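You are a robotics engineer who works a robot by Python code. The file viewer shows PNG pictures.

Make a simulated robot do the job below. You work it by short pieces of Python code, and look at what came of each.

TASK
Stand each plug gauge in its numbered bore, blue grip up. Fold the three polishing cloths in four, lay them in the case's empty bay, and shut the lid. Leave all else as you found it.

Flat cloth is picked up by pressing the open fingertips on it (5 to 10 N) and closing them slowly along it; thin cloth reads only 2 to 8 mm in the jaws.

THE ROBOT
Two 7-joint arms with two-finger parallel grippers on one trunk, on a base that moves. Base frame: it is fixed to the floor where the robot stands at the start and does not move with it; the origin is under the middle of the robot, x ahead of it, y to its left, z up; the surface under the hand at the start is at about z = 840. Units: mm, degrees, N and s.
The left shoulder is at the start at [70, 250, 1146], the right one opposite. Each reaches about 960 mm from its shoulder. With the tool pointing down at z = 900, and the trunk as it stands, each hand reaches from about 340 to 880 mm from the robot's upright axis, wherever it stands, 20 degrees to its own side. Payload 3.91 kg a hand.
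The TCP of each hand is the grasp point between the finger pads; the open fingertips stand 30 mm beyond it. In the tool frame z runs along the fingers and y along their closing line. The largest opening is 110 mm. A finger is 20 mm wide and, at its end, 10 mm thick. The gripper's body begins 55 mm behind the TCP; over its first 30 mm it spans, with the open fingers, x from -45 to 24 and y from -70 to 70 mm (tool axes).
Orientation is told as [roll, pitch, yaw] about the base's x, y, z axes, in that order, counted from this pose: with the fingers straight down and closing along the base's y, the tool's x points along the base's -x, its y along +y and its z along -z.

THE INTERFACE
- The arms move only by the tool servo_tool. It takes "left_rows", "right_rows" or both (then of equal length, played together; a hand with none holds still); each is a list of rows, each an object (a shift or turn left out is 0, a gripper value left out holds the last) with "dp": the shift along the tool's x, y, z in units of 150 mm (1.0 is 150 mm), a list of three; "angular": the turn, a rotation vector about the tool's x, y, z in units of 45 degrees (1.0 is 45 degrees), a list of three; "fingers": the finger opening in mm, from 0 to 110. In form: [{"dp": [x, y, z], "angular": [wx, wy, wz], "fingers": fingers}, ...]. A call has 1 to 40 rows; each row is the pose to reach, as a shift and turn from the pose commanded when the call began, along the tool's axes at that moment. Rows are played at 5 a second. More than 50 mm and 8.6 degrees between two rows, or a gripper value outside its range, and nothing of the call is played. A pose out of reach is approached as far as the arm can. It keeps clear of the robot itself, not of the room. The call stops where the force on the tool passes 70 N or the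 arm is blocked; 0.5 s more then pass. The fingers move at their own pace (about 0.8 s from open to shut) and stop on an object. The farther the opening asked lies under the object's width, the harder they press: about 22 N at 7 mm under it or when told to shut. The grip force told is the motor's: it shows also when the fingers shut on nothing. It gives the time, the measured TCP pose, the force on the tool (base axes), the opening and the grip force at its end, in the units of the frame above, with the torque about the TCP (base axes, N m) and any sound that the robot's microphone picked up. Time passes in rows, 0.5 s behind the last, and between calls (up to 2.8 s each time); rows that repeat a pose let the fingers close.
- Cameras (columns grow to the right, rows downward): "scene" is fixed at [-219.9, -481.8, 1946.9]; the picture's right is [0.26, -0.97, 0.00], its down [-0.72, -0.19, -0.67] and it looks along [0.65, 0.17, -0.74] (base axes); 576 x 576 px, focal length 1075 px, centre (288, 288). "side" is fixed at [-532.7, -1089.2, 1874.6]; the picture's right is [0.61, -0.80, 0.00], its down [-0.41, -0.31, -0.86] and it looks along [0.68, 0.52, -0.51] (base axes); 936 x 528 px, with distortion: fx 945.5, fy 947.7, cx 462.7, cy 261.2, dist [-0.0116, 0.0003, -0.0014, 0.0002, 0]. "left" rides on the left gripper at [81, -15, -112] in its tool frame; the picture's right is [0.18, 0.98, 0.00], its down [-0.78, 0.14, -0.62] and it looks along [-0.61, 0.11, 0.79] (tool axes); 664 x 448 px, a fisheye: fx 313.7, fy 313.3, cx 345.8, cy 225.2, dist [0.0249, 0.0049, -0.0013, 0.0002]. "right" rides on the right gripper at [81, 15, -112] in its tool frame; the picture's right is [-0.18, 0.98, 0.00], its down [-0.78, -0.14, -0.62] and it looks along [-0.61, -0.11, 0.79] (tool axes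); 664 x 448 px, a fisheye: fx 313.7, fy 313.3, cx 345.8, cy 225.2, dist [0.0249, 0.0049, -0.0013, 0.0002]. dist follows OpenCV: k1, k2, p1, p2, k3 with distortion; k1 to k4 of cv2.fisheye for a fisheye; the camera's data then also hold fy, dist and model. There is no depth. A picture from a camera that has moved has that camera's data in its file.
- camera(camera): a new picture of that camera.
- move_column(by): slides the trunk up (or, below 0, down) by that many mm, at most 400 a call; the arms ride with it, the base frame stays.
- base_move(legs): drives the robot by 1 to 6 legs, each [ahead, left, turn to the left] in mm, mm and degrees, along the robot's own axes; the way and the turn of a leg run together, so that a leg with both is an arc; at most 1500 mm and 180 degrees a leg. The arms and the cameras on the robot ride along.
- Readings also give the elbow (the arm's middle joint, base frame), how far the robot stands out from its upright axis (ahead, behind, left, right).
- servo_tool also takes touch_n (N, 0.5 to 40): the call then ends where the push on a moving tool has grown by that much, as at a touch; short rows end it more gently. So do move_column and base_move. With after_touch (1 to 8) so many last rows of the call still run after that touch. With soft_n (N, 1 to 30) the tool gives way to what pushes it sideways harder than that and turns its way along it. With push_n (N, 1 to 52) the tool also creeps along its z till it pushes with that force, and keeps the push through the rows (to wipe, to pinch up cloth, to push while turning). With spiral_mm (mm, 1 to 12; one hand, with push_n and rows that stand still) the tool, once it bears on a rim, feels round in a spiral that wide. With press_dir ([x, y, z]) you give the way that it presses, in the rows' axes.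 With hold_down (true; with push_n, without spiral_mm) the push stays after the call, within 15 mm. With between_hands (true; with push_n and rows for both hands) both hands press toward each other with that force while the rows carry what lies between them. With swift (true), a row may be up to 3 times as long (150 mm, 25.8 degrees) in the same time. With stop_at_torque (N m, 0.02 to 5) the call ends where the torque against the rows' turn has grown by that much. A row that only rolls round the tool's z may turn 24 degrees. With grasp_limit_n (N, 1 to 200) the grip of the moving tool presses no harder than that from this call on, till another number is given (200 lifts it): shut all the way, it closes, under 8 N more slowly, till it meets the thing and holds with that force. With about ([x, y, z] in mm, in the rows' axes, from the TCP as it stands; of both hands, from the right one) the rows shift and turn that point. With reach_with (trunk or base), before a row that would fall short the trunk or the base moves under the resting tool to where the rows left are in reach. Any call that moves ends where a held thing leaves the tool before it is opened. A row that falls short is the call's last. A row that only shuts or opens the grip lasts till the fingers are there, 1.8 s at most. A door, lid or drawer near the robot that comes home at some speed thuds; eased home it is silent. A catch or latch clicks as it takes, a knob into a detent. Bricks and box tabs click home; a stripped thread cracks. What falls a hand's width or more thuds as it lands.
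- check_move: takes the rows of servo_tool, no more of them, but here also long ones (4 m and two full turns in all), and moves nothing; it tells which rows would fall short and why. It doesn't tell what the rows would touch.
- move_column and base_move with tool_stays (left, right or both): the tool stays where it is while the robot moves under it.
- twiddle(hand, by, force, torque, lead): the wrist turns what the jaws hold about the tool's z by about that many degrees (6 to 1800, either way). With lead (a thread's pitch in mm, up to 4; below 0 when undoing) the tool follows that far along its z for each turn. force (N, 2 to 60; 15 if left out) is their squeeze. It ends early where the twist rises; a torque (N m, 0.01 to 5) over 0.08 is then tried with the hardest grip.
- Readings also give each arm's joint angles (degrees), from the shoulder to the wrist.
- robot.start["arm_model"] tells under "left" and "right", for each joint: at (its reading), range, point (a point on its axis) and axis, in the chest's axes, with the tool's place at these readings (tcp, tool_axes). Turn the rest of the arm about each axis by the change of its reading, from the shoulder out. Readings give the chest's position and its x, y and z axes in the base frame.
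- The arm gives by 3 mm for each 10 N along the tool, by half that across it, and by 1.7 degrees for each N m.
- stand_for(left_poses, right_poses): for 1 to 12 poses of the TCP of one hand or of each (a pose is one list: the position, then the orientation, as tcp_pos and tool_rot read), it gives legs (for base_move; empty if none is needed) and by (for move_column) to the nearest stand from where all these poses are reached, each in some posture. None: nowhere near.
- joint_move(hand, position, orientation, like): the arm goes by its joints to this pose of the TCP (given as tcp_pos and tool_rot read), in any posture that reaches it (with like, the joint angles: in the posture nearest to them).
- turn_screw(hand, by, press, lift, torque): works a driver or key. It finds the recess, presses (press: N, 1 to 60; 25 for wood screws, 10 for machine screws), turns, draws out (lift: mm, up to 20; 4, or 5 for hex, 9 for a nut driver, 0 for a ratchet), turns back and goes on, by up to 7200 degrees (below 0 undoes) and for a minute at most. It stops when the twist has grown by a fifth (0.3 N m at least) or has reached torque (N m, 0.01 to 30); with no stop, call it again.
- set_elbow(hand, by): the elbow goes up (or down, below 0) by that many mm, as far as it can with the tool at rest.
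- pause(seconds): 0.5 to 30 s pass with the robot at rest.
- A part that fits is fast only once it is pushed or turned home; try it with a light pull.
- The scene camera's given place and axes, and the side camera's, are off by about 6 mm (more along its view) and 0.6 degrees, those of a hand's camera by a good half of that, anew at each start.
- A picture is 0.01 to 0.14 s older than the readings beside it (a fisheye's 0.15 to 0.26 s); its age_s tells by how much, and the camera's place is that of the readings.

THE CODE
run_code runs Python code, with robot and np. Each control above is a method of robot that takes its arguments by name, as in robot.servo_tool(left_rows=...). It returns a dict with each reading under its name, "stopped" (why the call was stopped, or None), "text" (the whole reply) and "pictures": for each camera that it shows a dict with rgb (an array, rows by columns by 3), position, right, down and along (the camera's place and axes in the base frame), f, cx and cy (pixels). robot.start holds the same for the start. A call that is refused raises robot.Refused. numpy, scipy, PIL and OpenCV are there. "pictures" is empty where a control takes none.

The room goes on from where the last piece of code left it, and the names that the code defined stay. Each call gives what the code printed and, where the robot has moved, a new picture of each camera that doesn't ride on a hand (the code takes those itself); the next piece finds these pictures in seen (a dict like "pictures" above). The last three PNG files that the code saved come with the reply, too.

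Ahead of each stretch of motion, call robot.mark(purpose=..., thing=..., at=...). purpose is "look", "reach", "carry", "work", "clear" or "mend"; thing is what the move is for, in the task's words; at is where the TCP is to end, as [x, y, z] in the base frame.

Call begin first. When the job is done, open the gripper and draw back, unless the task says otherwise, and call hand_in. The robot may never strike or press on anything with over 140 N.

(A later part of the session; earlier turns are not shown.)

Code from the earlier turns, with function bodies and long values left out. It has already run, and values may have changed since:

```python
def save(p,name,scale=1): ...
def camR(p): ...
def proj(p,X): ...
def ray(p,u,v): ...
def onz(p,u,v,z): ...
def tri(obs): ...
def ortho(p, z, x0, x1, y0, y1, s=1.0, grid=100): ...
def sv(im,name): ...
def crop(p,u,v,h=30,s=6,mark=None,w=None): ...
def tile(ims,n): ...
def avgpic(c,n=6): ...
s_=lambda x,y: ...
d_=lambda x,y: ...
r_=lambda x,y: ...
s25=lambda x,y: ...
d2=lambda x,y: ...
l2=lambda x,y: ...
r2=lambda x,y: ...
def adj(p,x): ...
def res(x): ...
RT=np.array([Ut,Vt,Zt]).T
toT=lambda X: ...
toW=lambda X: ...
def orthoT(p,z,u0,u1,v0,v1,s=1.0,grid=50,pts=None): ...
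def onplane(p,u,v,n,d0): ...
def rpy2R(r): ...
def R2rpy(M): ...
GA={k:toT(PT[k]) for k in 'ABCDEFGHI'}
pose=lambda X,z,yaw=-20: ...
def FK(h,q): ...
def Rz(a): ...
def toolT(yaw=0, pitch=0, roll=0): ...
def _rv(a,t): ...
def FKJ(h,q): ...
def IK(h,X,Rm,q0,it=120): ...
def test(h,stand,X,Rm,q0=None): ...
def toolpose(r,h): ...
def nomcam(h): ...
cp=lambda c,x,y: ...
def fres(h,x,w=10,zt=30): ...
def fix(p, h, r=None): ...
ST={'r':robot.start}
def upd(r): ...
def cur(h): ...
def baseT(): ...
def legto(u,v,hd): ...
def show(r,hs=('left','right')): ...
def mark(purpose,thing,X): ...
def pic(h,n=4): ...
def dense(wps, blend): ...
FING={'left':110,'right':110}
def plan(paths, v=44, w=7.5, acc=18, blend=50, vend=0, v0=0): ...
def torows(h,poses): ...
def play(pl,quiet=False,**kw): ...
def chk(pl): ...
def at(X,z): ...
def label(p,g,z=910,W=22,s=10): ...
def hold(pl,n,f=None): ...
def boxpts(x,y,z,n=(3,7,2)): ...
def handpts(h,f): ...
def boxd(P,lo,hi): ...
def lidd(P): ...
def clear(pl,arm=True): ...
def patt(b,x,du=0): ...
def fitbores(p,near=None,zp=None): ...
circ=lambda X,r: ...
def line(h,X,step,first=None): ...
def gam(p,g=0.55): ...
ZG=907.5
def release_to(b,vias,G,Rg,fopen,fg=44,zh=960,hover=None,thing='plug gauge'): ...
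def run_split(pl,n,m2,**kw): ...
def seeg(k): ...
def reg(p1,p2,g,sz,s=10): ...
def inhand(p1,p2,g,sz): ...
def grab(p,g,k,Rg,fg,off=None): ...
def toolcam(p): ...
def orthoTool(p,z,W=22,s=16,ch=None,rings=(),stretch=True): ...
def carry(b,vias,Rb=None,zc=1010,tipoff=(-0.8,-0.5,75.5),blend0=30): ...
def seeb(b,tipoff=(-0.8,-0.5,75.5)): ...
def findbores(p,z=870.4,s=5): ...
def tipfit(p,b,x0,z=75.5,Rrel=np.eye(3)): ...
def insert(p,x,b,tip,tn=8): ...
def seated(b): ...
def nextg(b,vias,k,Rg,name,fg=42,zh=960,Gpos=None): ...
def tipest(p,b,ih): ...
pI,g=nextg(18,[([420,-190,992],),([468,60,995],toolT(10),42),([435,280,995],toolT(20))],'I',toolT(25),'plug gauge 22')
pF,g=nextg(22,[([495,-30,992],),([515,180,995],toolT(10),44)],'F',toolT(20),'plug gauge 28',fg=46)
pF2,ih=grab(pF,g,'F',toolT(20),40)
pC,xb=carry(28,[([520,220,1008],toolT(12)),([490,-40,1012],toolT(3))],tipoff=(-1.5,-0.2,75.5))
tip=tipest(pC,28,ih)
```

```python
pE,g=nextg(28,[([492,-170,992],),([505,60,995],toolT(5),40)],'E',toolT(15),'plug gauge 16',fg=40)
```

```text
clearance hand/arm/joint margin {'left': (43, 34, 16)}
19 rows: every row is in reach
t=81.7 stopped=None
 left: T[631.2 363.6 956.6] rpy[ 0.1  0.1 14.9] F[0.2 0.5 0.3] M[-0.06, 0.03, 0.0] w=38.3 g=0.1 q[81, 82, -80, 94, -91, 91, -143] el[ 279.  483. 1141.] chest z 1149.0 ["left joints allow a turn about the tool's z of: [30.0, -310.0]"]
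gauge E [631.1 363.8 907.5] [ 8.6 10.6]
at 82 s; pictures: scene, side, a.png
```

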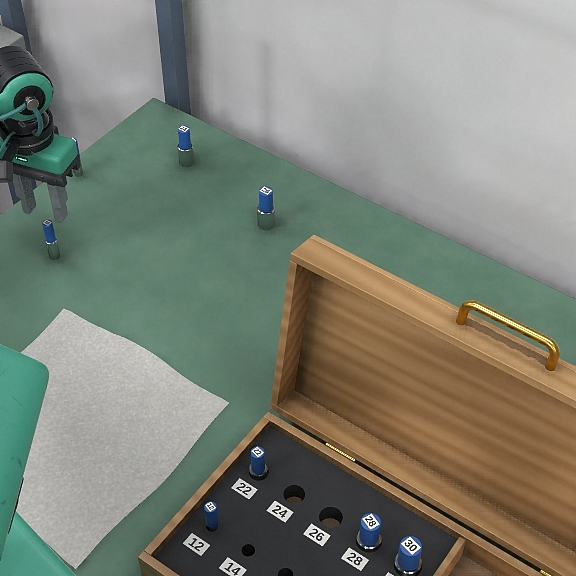

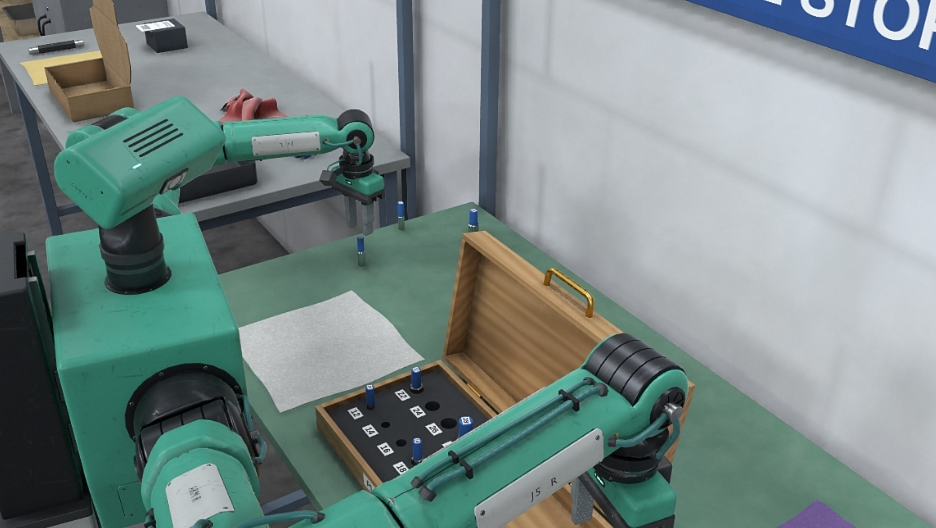

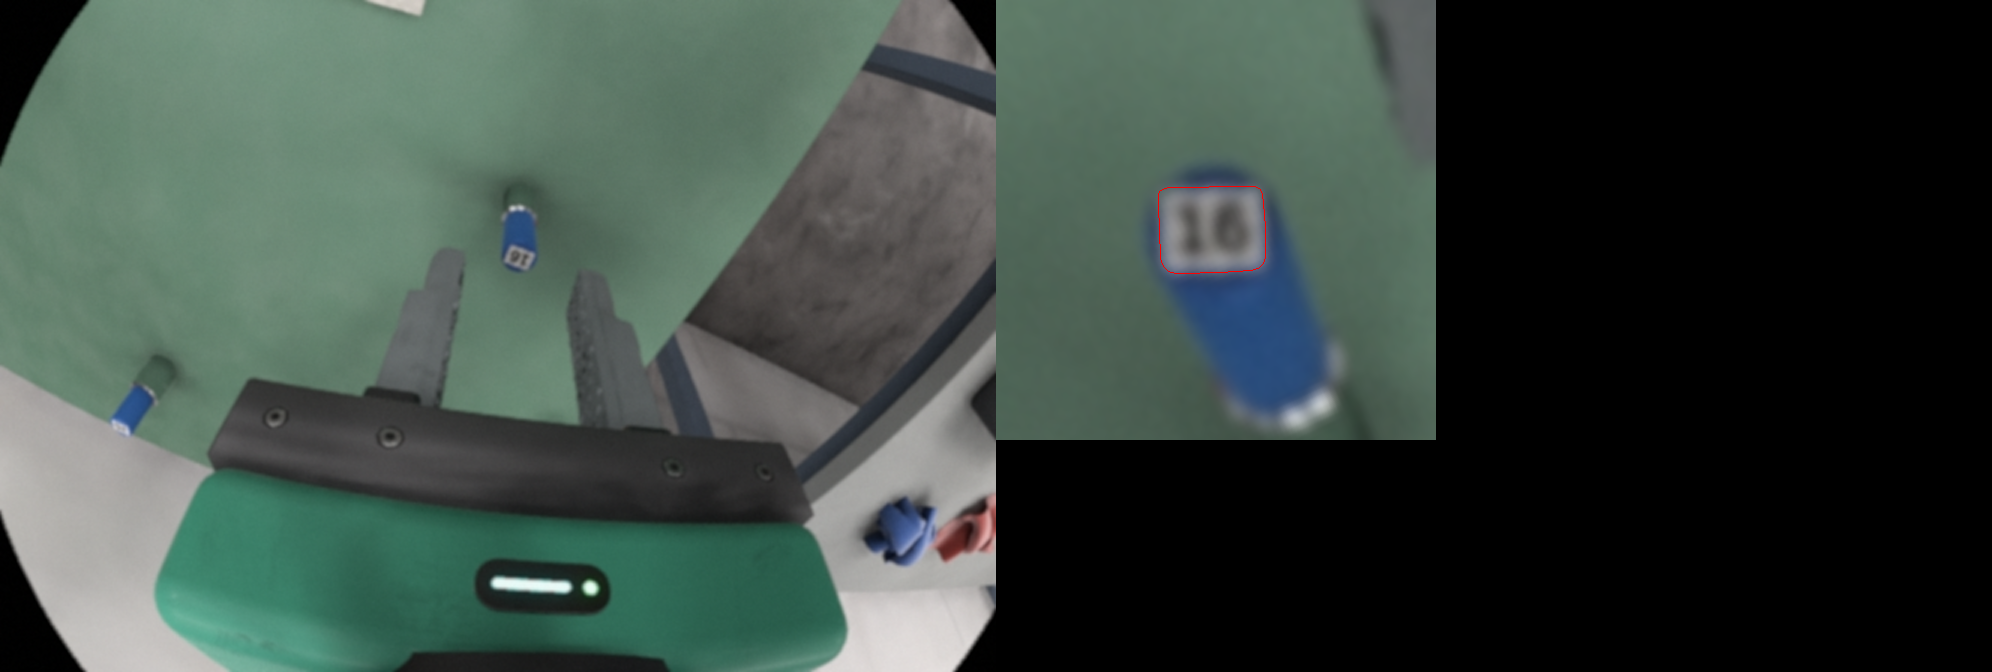

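```python
pE2,ih=grab(pE,g,'E',toolT(15),33)
assert 10<ST['r']['left_width']<16
pC,xb=carry(16,[([490,20,1012],toolT(5))],tipoff=(-1.5,-0.2,75.5))
tip=tipest(pC,16,ih); r=insert(pC,xb,16,tip,13); seated(16)
```

```text
t=83.2 stopped=None
 left: T[631.1 363.8 913.5] rpy[-0.2 -0.2 15. ] F[0.4 0.1 0.4] M[-0.02, 0.05, 0.01] w=13.0 g=22.5 q[76, 82, -81, 94, -92, 85, -143] el[ 278.  483. 1135.] chest z 1148.9 ["left joints allow a turn about the tool's z of: [30.0, -310.0]"]
ncc 0.88 shift [-1.69, -0.24, 0.01] top lower by -7.94 top in tool [4.3, -1.05, -2.15] at dz0 [-1.49, -0.05, 5.81]
clearance hand/arm/joint margin {'left': (59, 101, 15)}
19 rows: every row is in reach
t=88.1 stopped=None
 left: T[ 410.4 -203.8  955.6] rpy[ 0.1 -0.2  0.1] F[ 0.3  0.5 -0.5] M[-0.07, 0.05, 0.0] w=13.0 g=22.4 q[85, 18, -86, 122, -93, 95, -66] el[ 536.  144. 1116.] chest z 1151.2 ["left joints allow a turn about the tool's z of: [100.0, -240.0]"]
labels [12, 14, 16, 18, 20, 22, 28, 30] fit [410.24, -99.12, 870.34, 0.17] rms px 0.18
bore [410.55, -201.42, 870.34] in tool [-0.24, 2.44, 85.13]
label x -1.35 tipfit [-2.4, 0.03] 21 deeper -0.98 tip [-1.9, -0.08, 74.52]
shift [-1.64, 2.54, -10.61]
t=90.6 stopped=stopped in row 8 (left hand): the force on the tool changed by as much as was asked; the commanded pose now lies on the row's line, as far along as the tool got
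 left: T[ 409.2 -202.4  920.1] rpy[ 0.  -0.2  0.1] F[ 0.9 -1.8 -0.4] M[-0.13, 0.02, 0.01] w=13.0 g=21.7 q[82, 18, -89, 122, -98, 93, -67] el[ 534.  147. 1096.] chest z 1151.0 ["left joints allow a turn about the tool's z of: [100.0, -240.0]", "stopped in row 8 (left hand): the force on the tool changed by as much as was asked; the commanded pose now lies on the row's line, as far along as the tool got"]
depth 24.9
labels [12, 14, 16, 18, 20, 22, 28, 30] fit [410.74, -100.48, 870.48, 0.17] rms px 0.23
seated: bore in tool [-1.97, -0.43, 49.74]
at 91 s; pictures: scene, side, b.png, a.png
```

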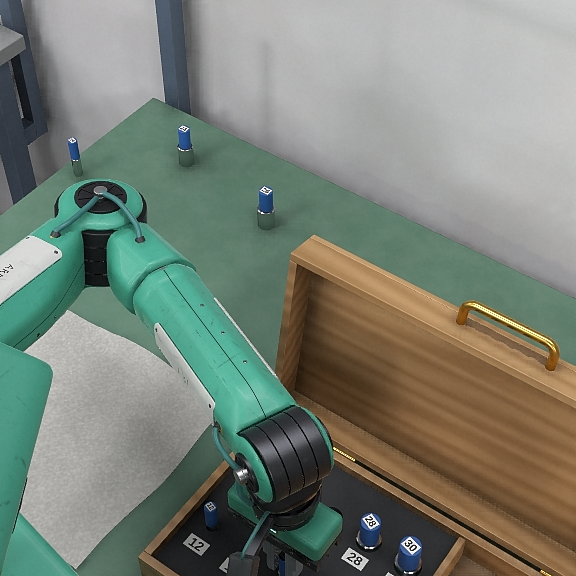

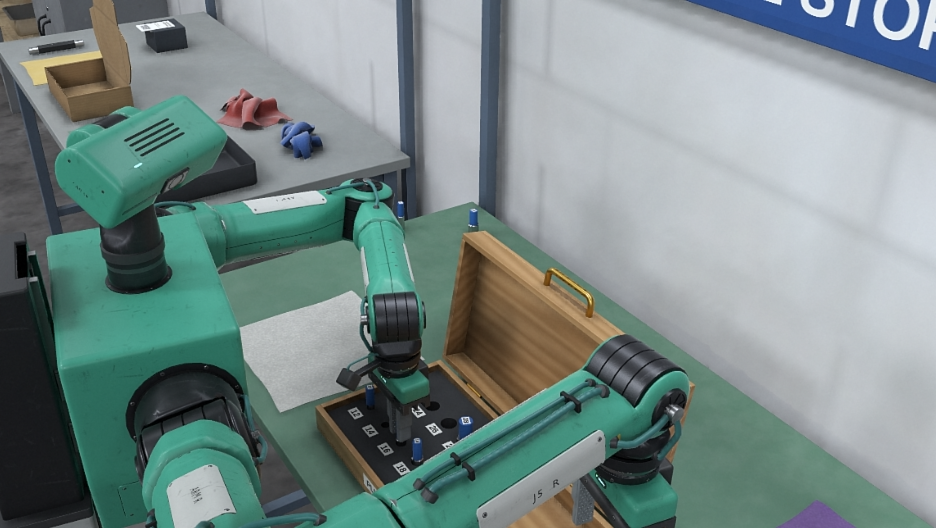

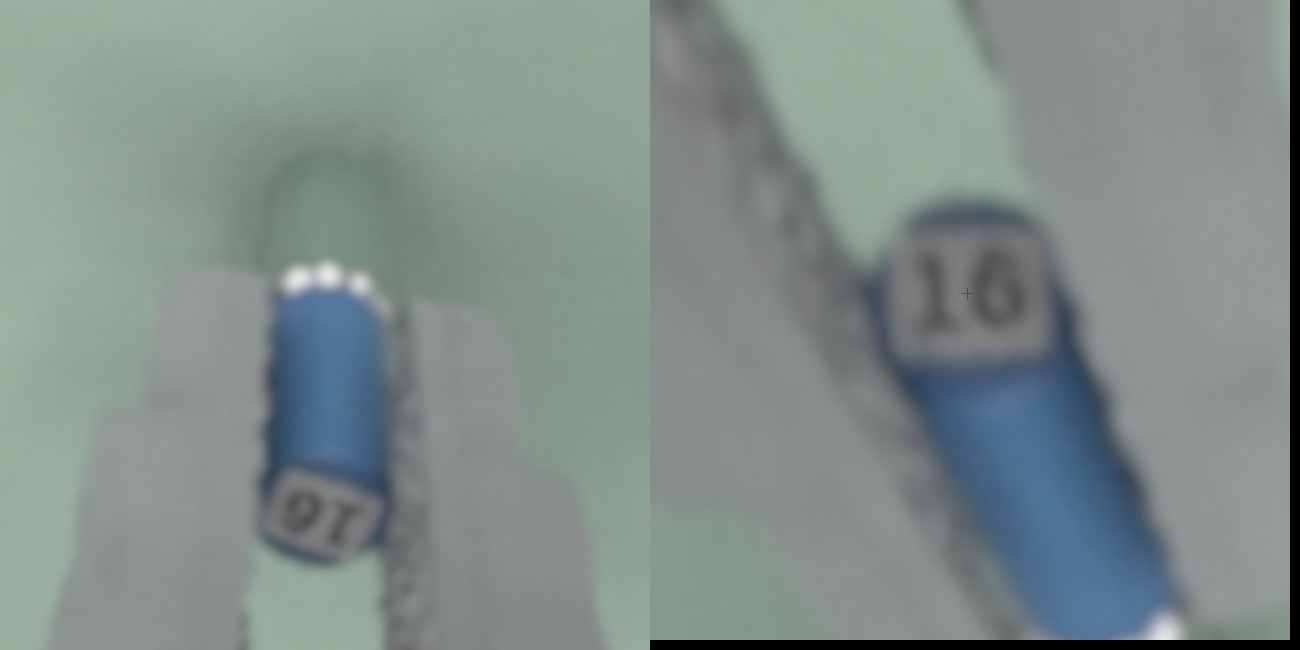

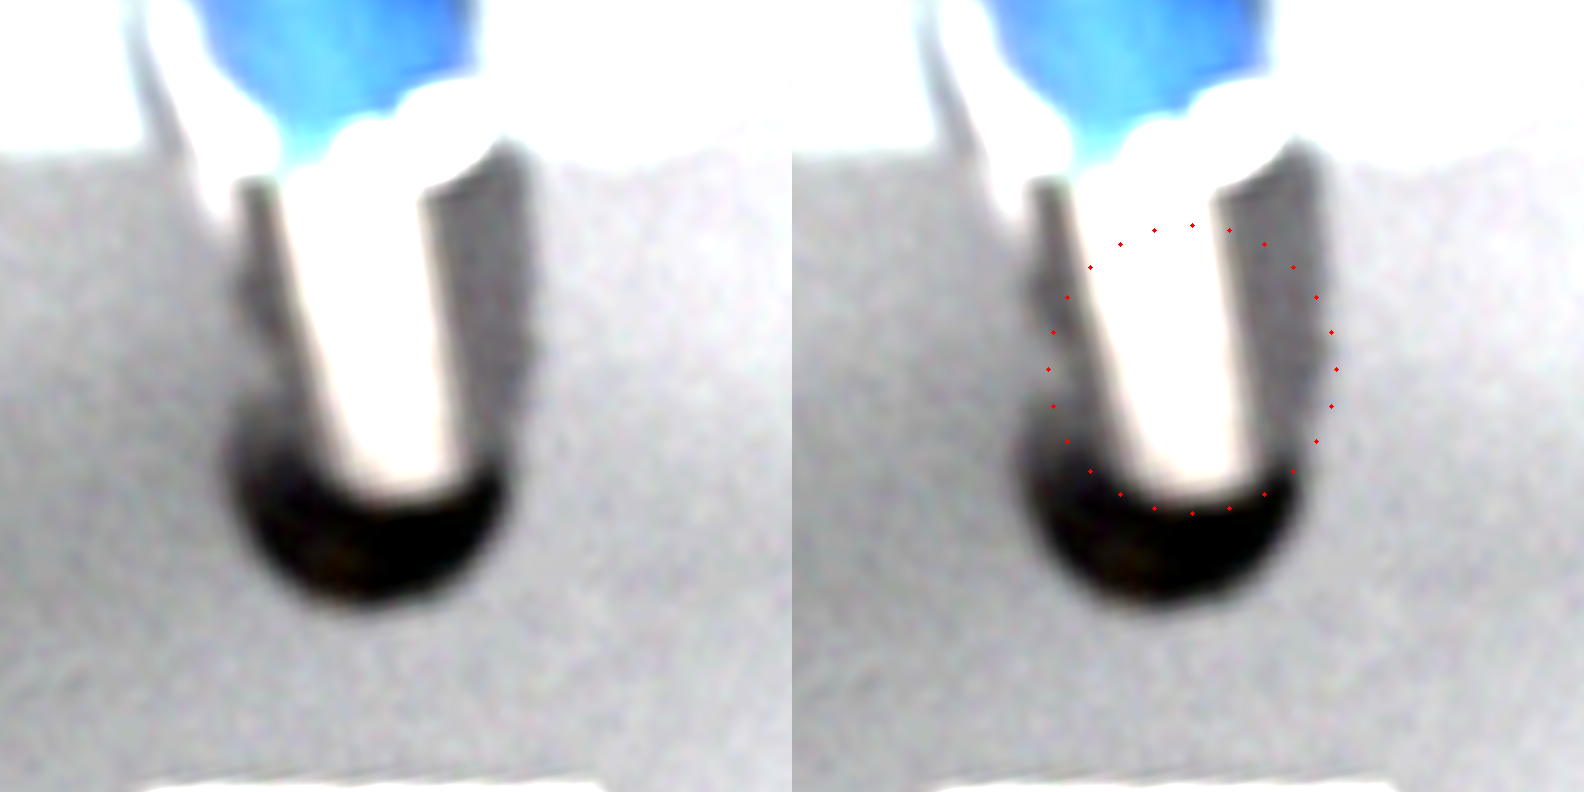

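```python
def insert(p,x,b,tip,tn=13):
    t,Rm=toT(p['tcp']),RT.T@p['Rt']; B=patt(b,x); tipw=t+Rm@np.array(tip); d=B-tipw+[0,-0.35,0]; print('shift',d.round(2).tolist())
    tc,_=cur('left'); T=tc+[d[0],d[1],0]; gap=-d[2]
    r=play(line('left',T-[0,0,gap+30],5,first=T-[0,0,max(0,gap-5)]),touch_n=tn)
    print('depth',round(tc[2]-gap-cur('left')[0][2],1)); return r
pD,g=nextg(16,[([430,-140,992],),([520,60,995],toolT(12),40)],'D',toolT(40),'plug gauge 14',fg=40)
```

```text
clearance hand/arm/joint margin {'left': (42, 84, 15)}
22 rows: every row is in reach
t=96.8 stopped=None
 left: T[782.1 455.5 958.5] rpy[-0.1  0.2 39.7] F[0.1 0.3 0.1] M[-0.03, 0.03, 0.0] w=39.1 g=0.0 q[85, 59, -80, 44, -96, 93, -146] el[ 413.  399. 1136.] chest z 1150.8 ["left joints allow a turn about the tool's z of: [20.0, -320.0]"]
gauge D [781.2 459.  907.5] [11.   8.6]
at 97 s; pictures: scene, side, a.png
```

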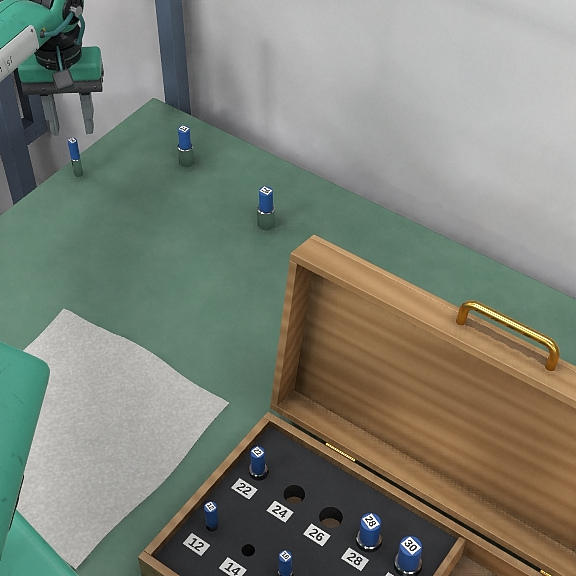

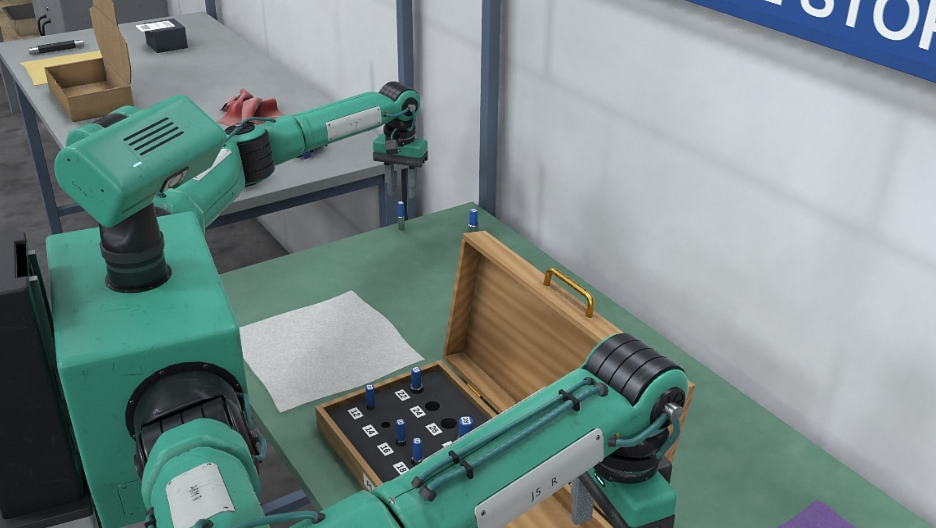

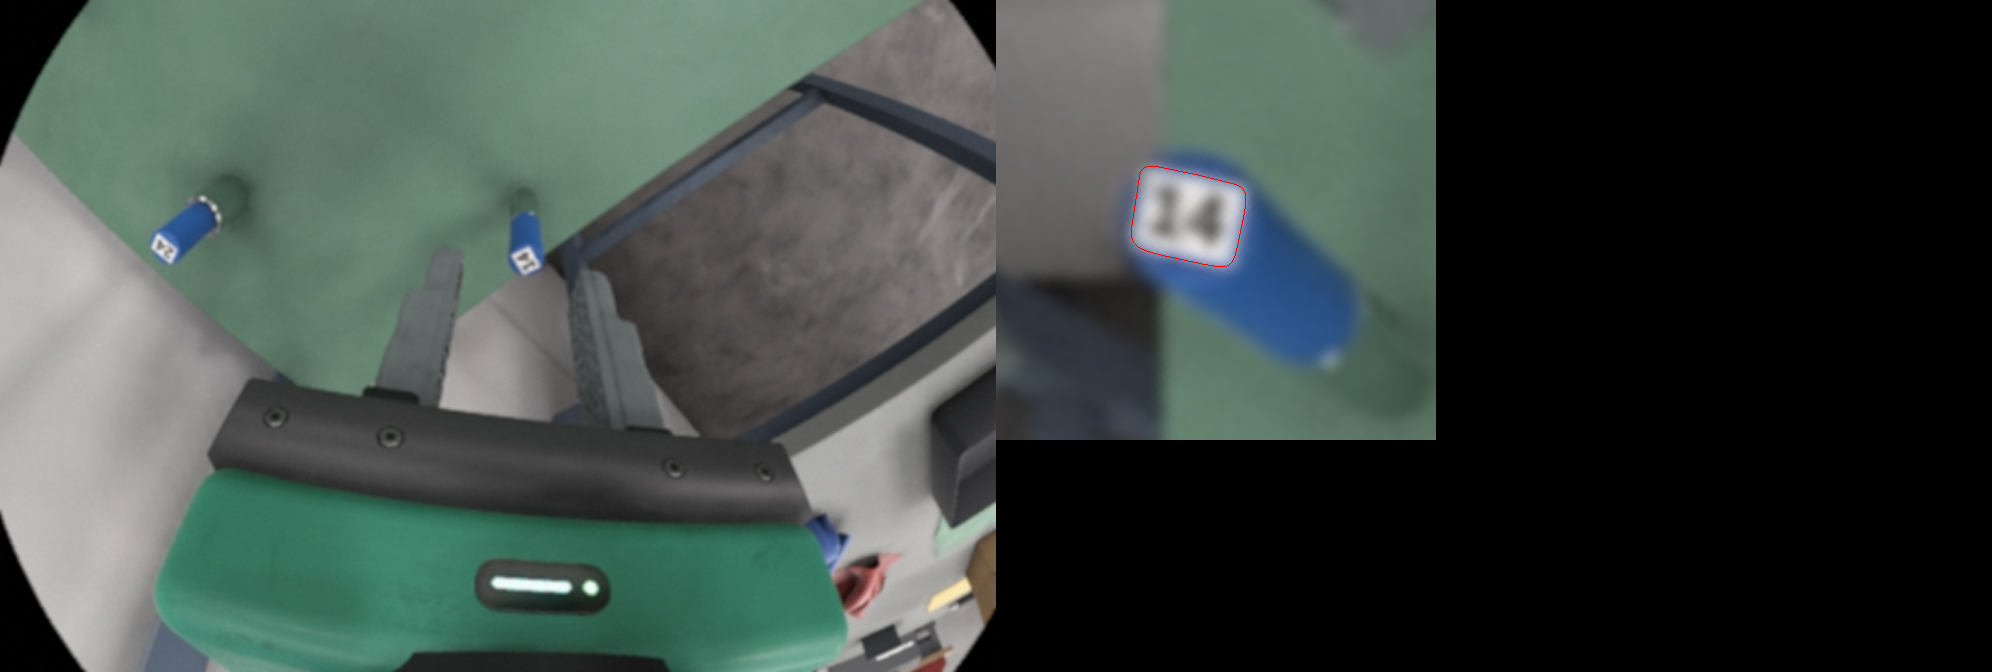

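```python
GA['C']=label(pD,GA['C'],ZG)[0]; print('C',GA['C'])
pD2,ih=grab(pD,g,'D',toolT(40),33)
assert 10<ST['r']['left_width']<16
pC,xb=carry(14,[([495,30,1012],toolT(8))],tipoff=(-1.5,-0.2,75.5))
tip=tipest(pC,14,ih); r=insert(pC,xb,14,tip,13); seated(14)
```

```text
C [898.7 343.  907.5]
t=98.9 stopped=None
 left: T[780.7 459.2 913.6] rpy[ 0.1 -0.1 40.2] F[0.5 0.2 0. ] M[-0.05, 0.06, 0.01] w=12.8 g=22.3 q[81, 59, -80, 44, -95, 88, -146] el[ 412.  400. 1119.] chest z 1150.8 ["left joints allow a turn about the tool's z of: [20.0, -320.0]"]
ncc 0.85 shift [-0.76, 0.28, 0.0] top lower by -3.76 top in tool [1.9, -0.58, 2.28] at dz0 [-0.82, -0.11, 6.04]
clearance hand/arm/joint margin {'left': (54, 107, 14)}
22 rows: every row is in reach
t=104.5 stopped=None
 left: T[ 410.2 -152.4  956.9] rpy[ 0.1 -0.1  0.3] F[ 0.1  0.1 -0.2] M[-0.02, 0.02, 0.0] w=12.8 g=21.7 q[85, 26, -85, 128, -92, 95, -68] el[ 528.  199. 1116.] chest z 1148.0 ["left joints allow a turn about the tool's z of: [100.0, -240.0]"]
labels [12, 14, 16, 18, 20, 26, 28, 30] fit [410.78, -98.85, 870.05, 0.24] rms px 0.16
bore [411.0, -149.99, 870.05] in tool [-0.94, 2.04, 86.64]
label x -0.5 tipfit [-2.05, -0.16] 22 deeper -0.01 tip [-1.95, -0.18, 75.49]
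shift [-1.0, 1.9, -11.15]
t=106.4 stopped=None
 left: T[ 408.5 -151.5  920.2] rpy[ 0.  -0.3  0.2] F[ 1.7 -0.6 12.1] M[-0.07, 0.03, 0.0] w=12.8 g=21.5 q[81, 26, -88, 128, -98, 93, -68] el[ 524.  201. 1093.] chest z 1148.3 ["left joints allow a turn about the tool's z of: [100.0, -240.0]"]
depth 25.6
labels [12, 14, 16, 18, 20, 26, 28, 30] fit [410.85, -100.71, 869.72, 0.2] rms px 0.23
seated: bore in tool [-2.45, -0.47, 50.17]
at 106 s; pictures: scene, side, b.png, a.png
```

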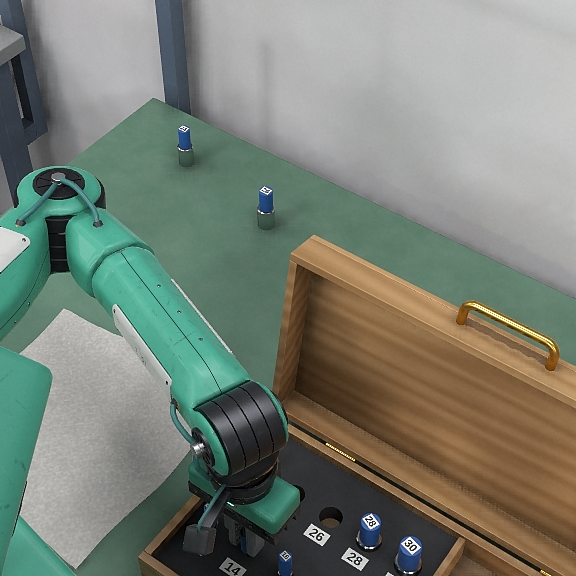

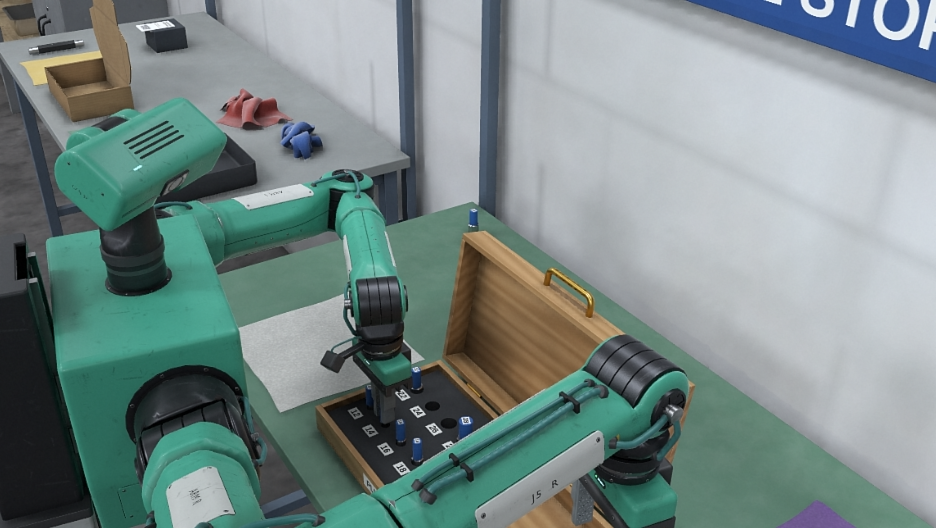

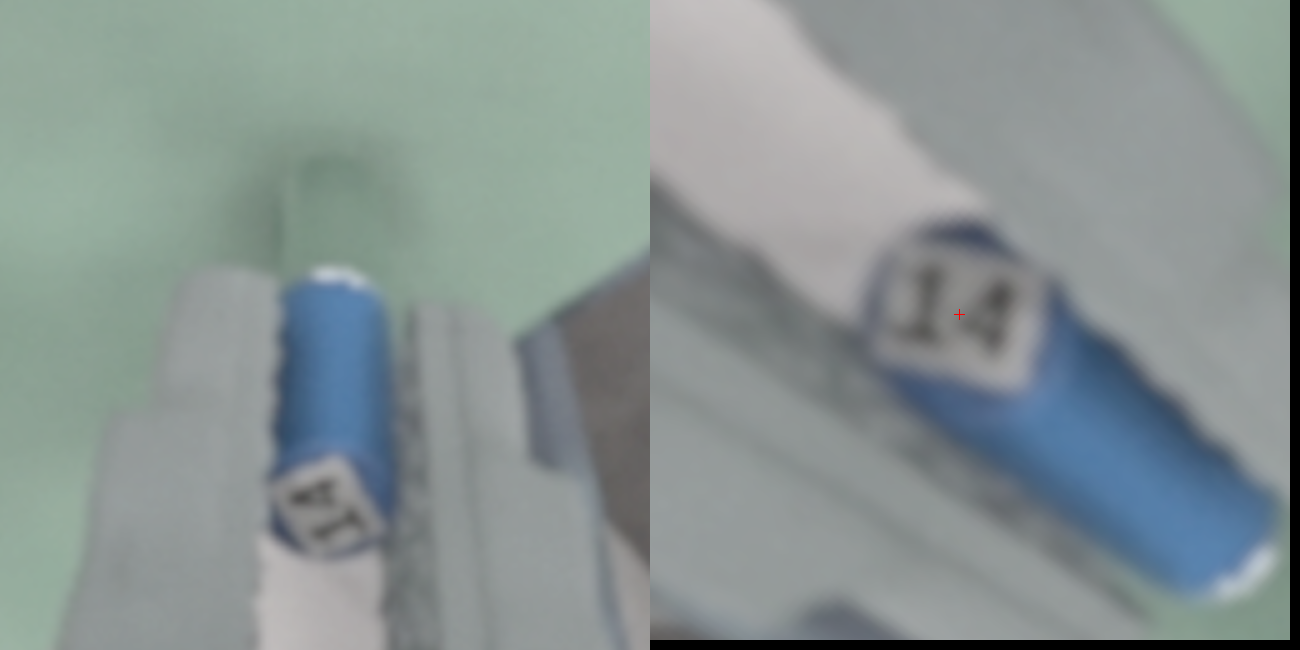

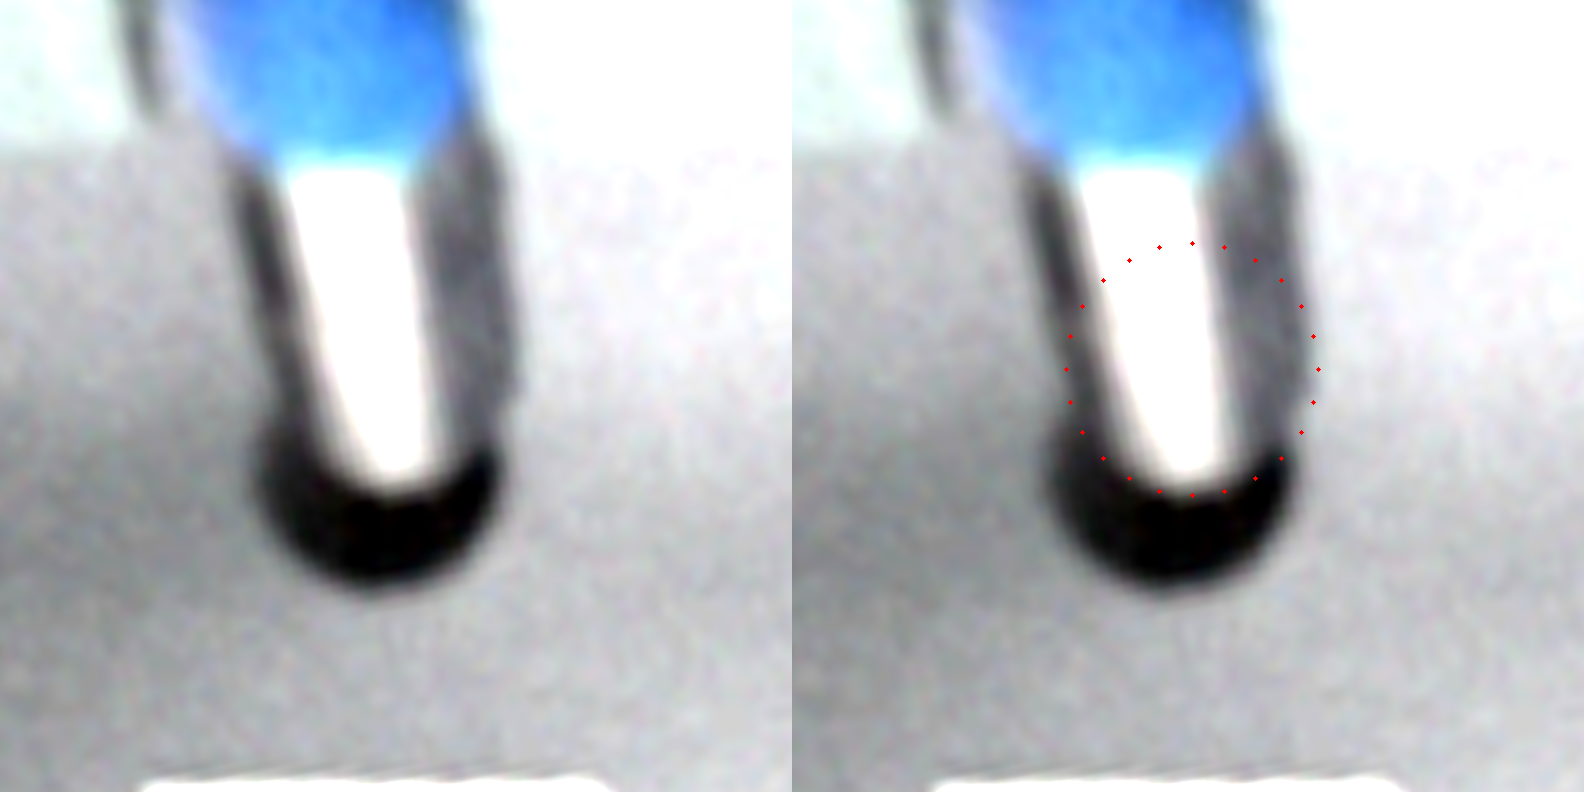

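```python
def letgo(b):
    t,Rm=cur('left'); fo=ST['r']['left_width']+14; fz=max(0,ST['r']['left_wrist_force'][2])
    mark('clear',f'plug gauge {b}',t); play({'left':[(t+[0,0,0.3*fz],Rm,fo)]},quiet=True)
def nextg(b,vias,k,Rg,name,fg=42,zh=960,Gpos=None,see=True):
    t,Rm=cur('left'); fo=ST['r']['left_width']+14
    G=at(GA[k],zh) if Gpos is None else Gpos
    FING['left']=fo
    pl=plan({'left':[(at(t,t[2]+55),Rm,fo)]+vias+[(G+[0,0,35],Rg,fg),(G,Rg,fg)]},blend=[22]+[70]*len(vias)+[35])
    c=clear(pl); r=chk(pl); assert c['left'][0]>12 and c['left'][1]>10 and 'every row' in r['text']
    letgo(b)
    mark('reach',name,G-[0,0,zh-913]); play(pl)
    if see: return seeg(k)
pBg,g=nextg(14,[([425,-100,992],),([520,65,995],toolT(8),44)],'B',toolT(15),'plug gauge 26',fg=44)
```

```text
clearance hand/arm/joint margin {'left': (50, 99, 13)}
18 rows: every row is in reach
t=111.4 stopped=None
 left: T[863.1 155.5 960.2] rpy[-0.1  0.  14.7] F[0.3 0.4 0.4] M[-0.06, 0.04, 0.0] w=42.8 g=0.1 q[88, 36, -82, 47, -96, 93, -145] el[ 506.  268. 1135.] chest z 1146.1 ["left joints allow a turn about the tool's z of: [20.0, -320.0]"]
gauge B [862.8 158.9 907.5] [11.6 14.5]
at 111 s; pictures: scene, side, a.png
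```

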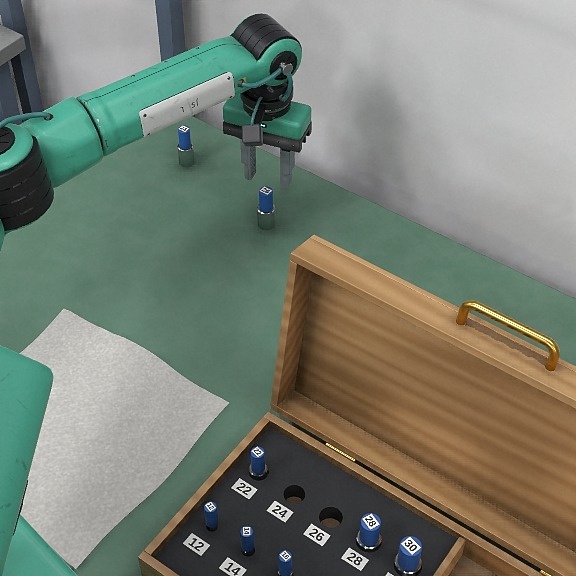

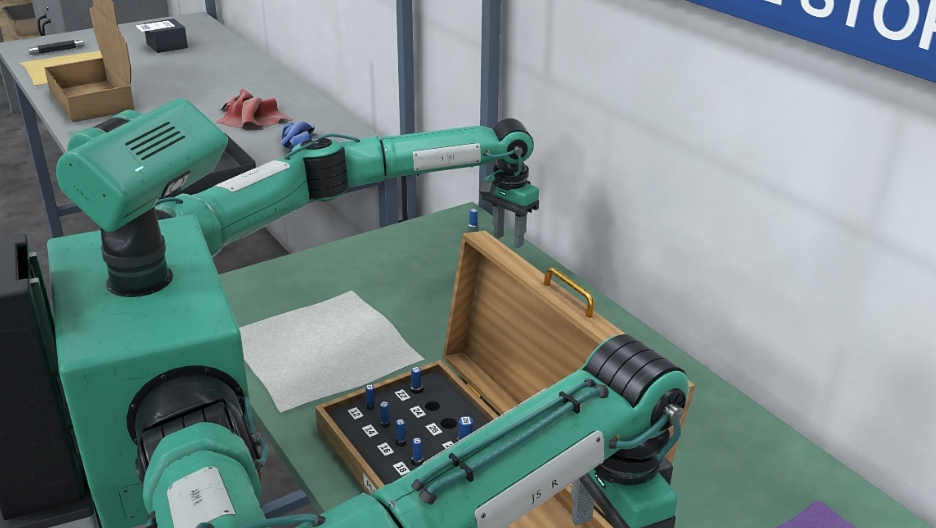

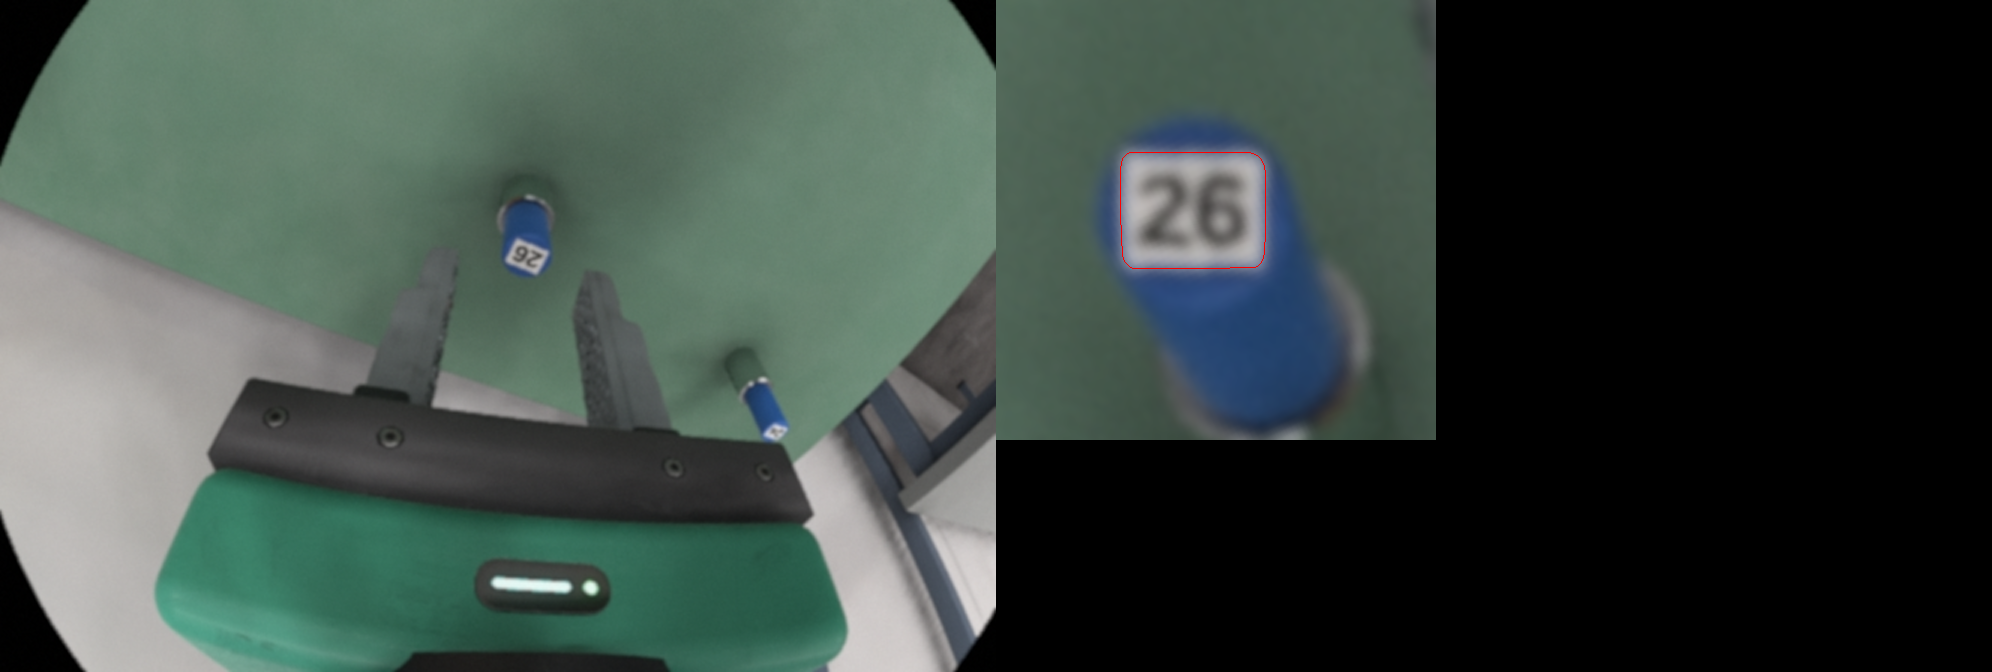

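```python
pB2g,ih=grab(pBg,g,'B',toolT(15),39)
assert 15<ST['r']['left_width']<23
pC,xb=carry(26,[([505,75,1012],toolT(5)),([488,-90,1012],toolT(0))],tipoff=(-1.8,-0.2,75.5))
tip=tipest(pC,26,ih); r=insert(pC,xb,26,tip,13); seated(26)
```

```text
t=113.1 stopped=None
 left: T[862.5 159.  912.9] rpy[ 0.   0.  15.2] F[0.1 0.5 0.5] M[-0.05, 0.02, 0.0] w=19.4 g=21.8 q[84, 36, -83, 46, -96, 89, -145] el[ 505.  268. 1113.] chest z 1146.1 ["left joints allow a turn about the tool's z of: [20.0, -320.0]"]
ncc 0.97 shift [0.15, -0.17, 0.0] top lower by 0.74 top in tool [-0.69, -0.08, 6.2] at dz0 [-0.16, -0.17, 5.46]
clearance hand/arm/joint margin {'left': (47, 58, 17)}
19 rows: every row is in reach
t=117.4 stopped=None
 left: T[ 497.2 -204.1  955.7] rpy[0.2 0.2 0.1] F[ 0.5  0.4 -1.3] M[-0.06, 0.05, 0.0] w=19.4 g=21.9 q[86, 21, -85, 110, -92, 94, -81] el[ 535.  166. 1121.] chest z 1146.1 ["left joints allow a turn about the tool's z of: [90.0, -250.0]"]
labels [12, 22, 24, 26, 28, 30] fit [410.62, -101.63, 869.47, 0.2] rms px 0.25
bore [498.67, -203.63, 869.47] in tool [-1.95, 0.19, 86.24]
label x -0.26 tipfit [-1.63, 0.27] 23 deeper -0.33 tip [-1.41, 0.04, 75.17]
shift [0.51, -0.16, -11.07]
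t=119.5 stopped=None
 left: T[ 497.9 -203.6  919.7] rpy[-0.1 -0.1  0.1] F[-0.2  2.8 10.2] M[0.09, 0.13, 0.01] w=19.4 g=21.8 q[83, 21, -88, 110, -96, 92, -81] el[ 532.  167. 1101.] chest z 1146.3 ["left joints allow a turn about the tool's z of: [90.0, -260.0]"]
depth 24.9
labels [12, 22, 24, 26, 28, 30] fit [410.88, -100.78, 870.89, 0.18] rms px 0.32
seated: bore in tool [-0.98, 0.74, 48.57]
at 119 s; pictures: scene, side, b.png, a.png
```

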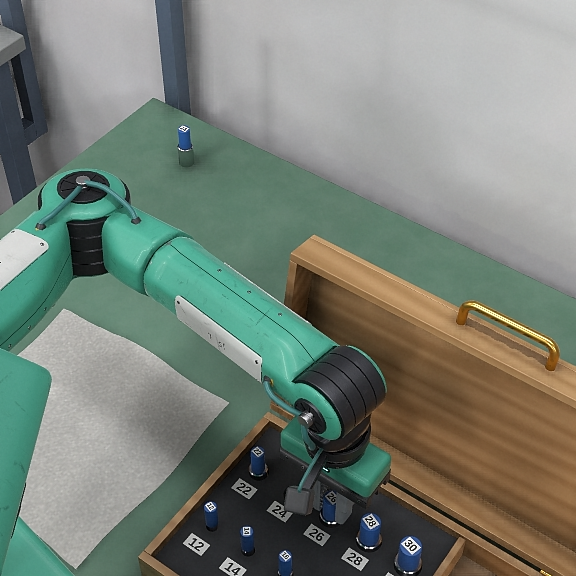

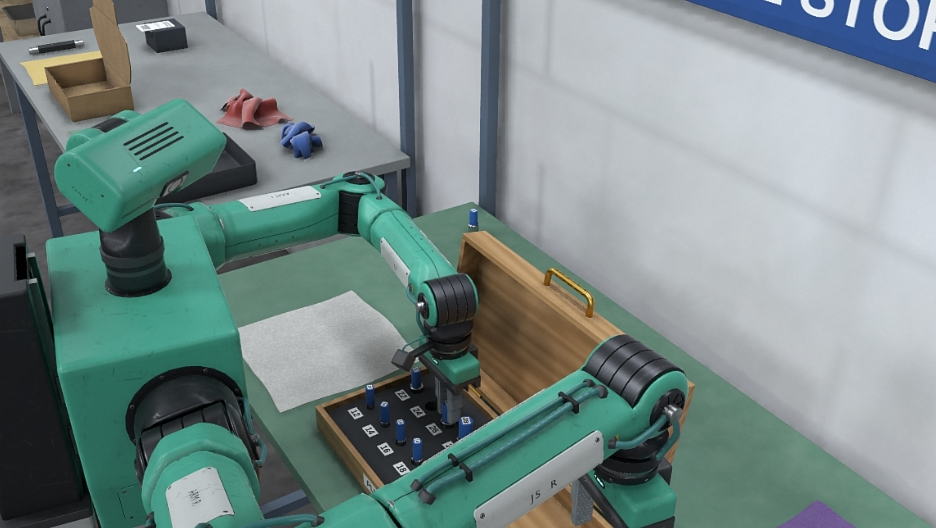

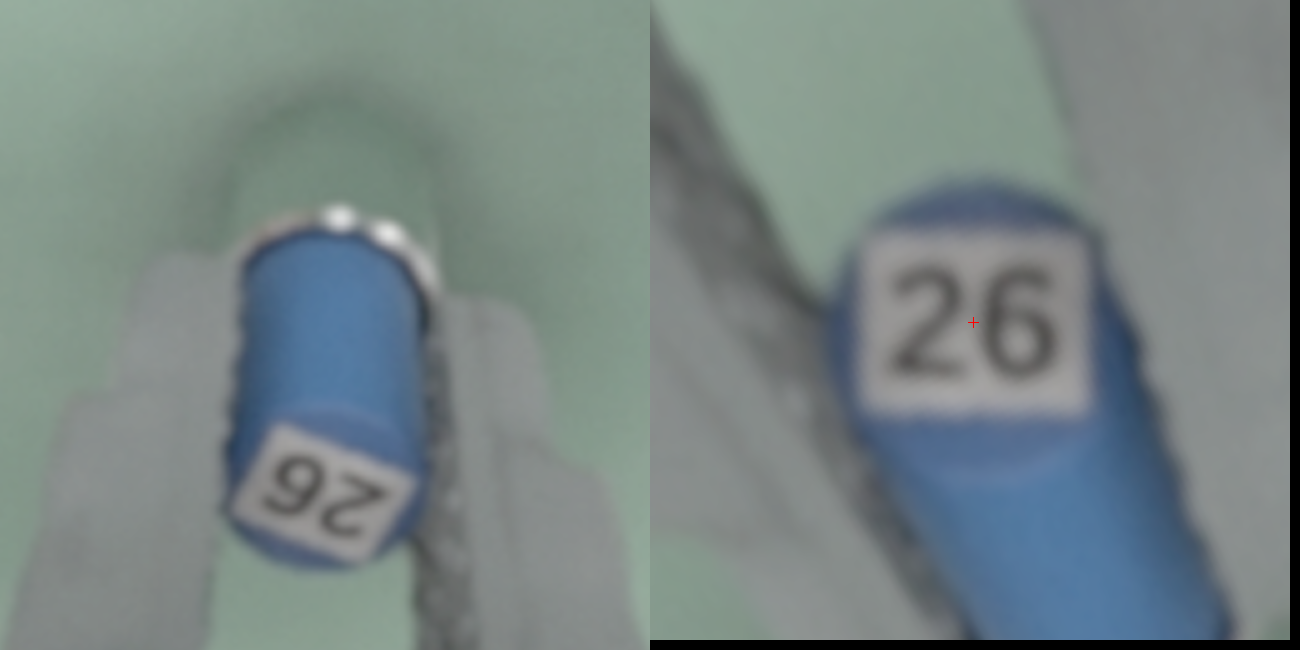

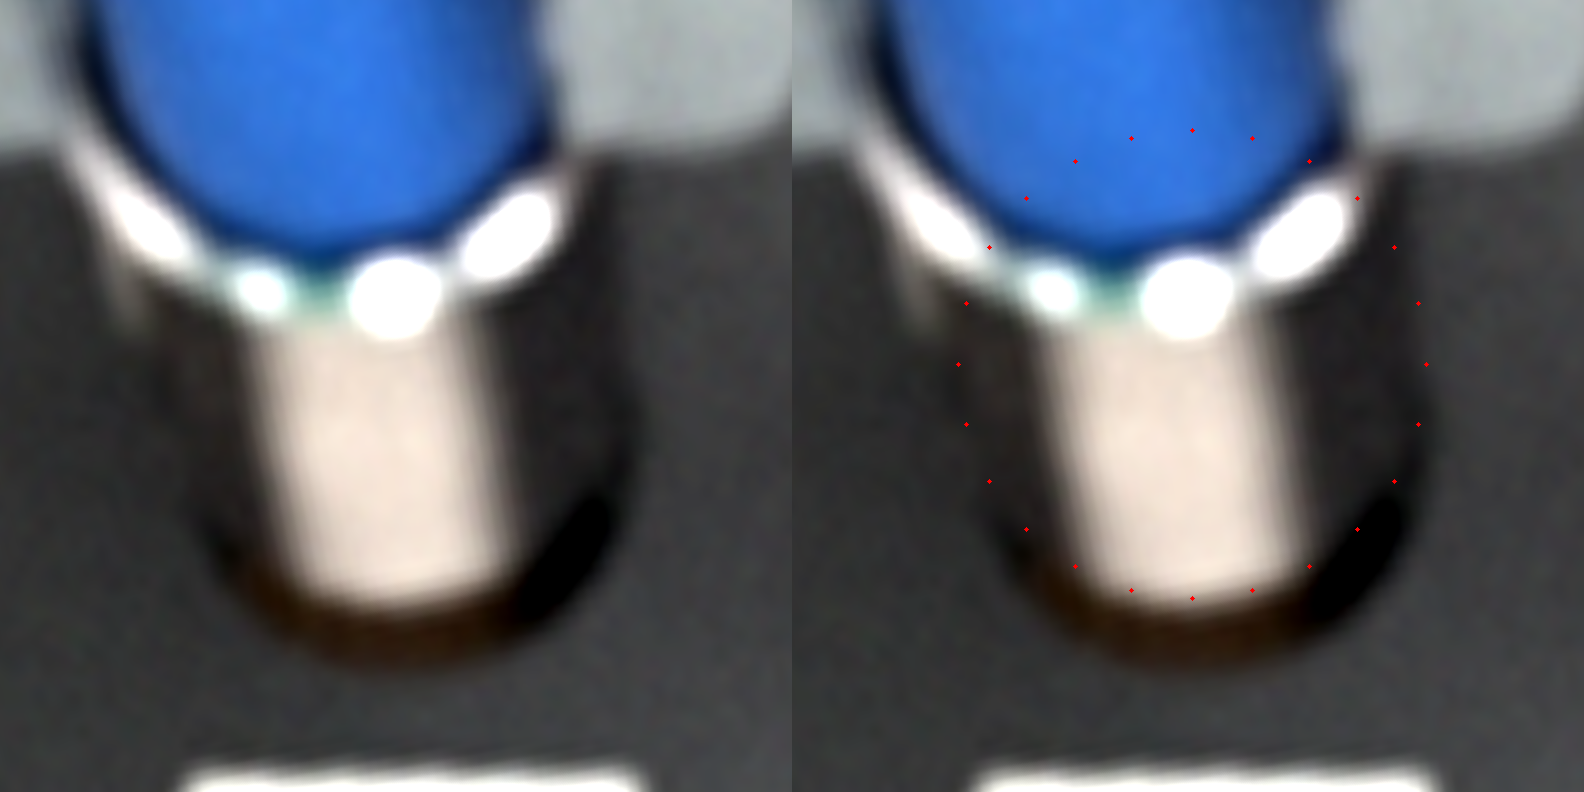

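```python
def tcp_for(g,Rg,dp=12,zt=18): return at(g,ZG-dp)-Rg[:,2]*zt
RC=toolT(30,15); GC=tcp_for(GA['C'],RC); print(GC)
pCg,g=nextg(26,[([490,-120,992],),([520,70,995],toolT(8,3),42)],'C',RC,'plug gauge 24',fg=42,Gpos=GC+[-6,-3,46])
```

```text
[894.7 340.7 912.9]
clearance hand/arm/joint margin {'left': (39, 42, 17)}
21 rows: every row is in reach
t=125.5 stopped=None
 left: T[889.3 336.2 959.6] rpy[  0.2 -15.   29.8] F[0.5 0.6 0.5] M[-0.1, 0.09, 0.0] w=41.6 g=0.1 q[87, 46, -81, 42, -105, 80, -144] el[ 473.  328. 1131.] chest z 1144.0 ["left joints allow a turn about the tool's z of: [20.0, -320.0]"]
gauge C [900.6 341.1 907.5] [10.9 13.3]
at 126 s; pictures: scene, side, a.png
```

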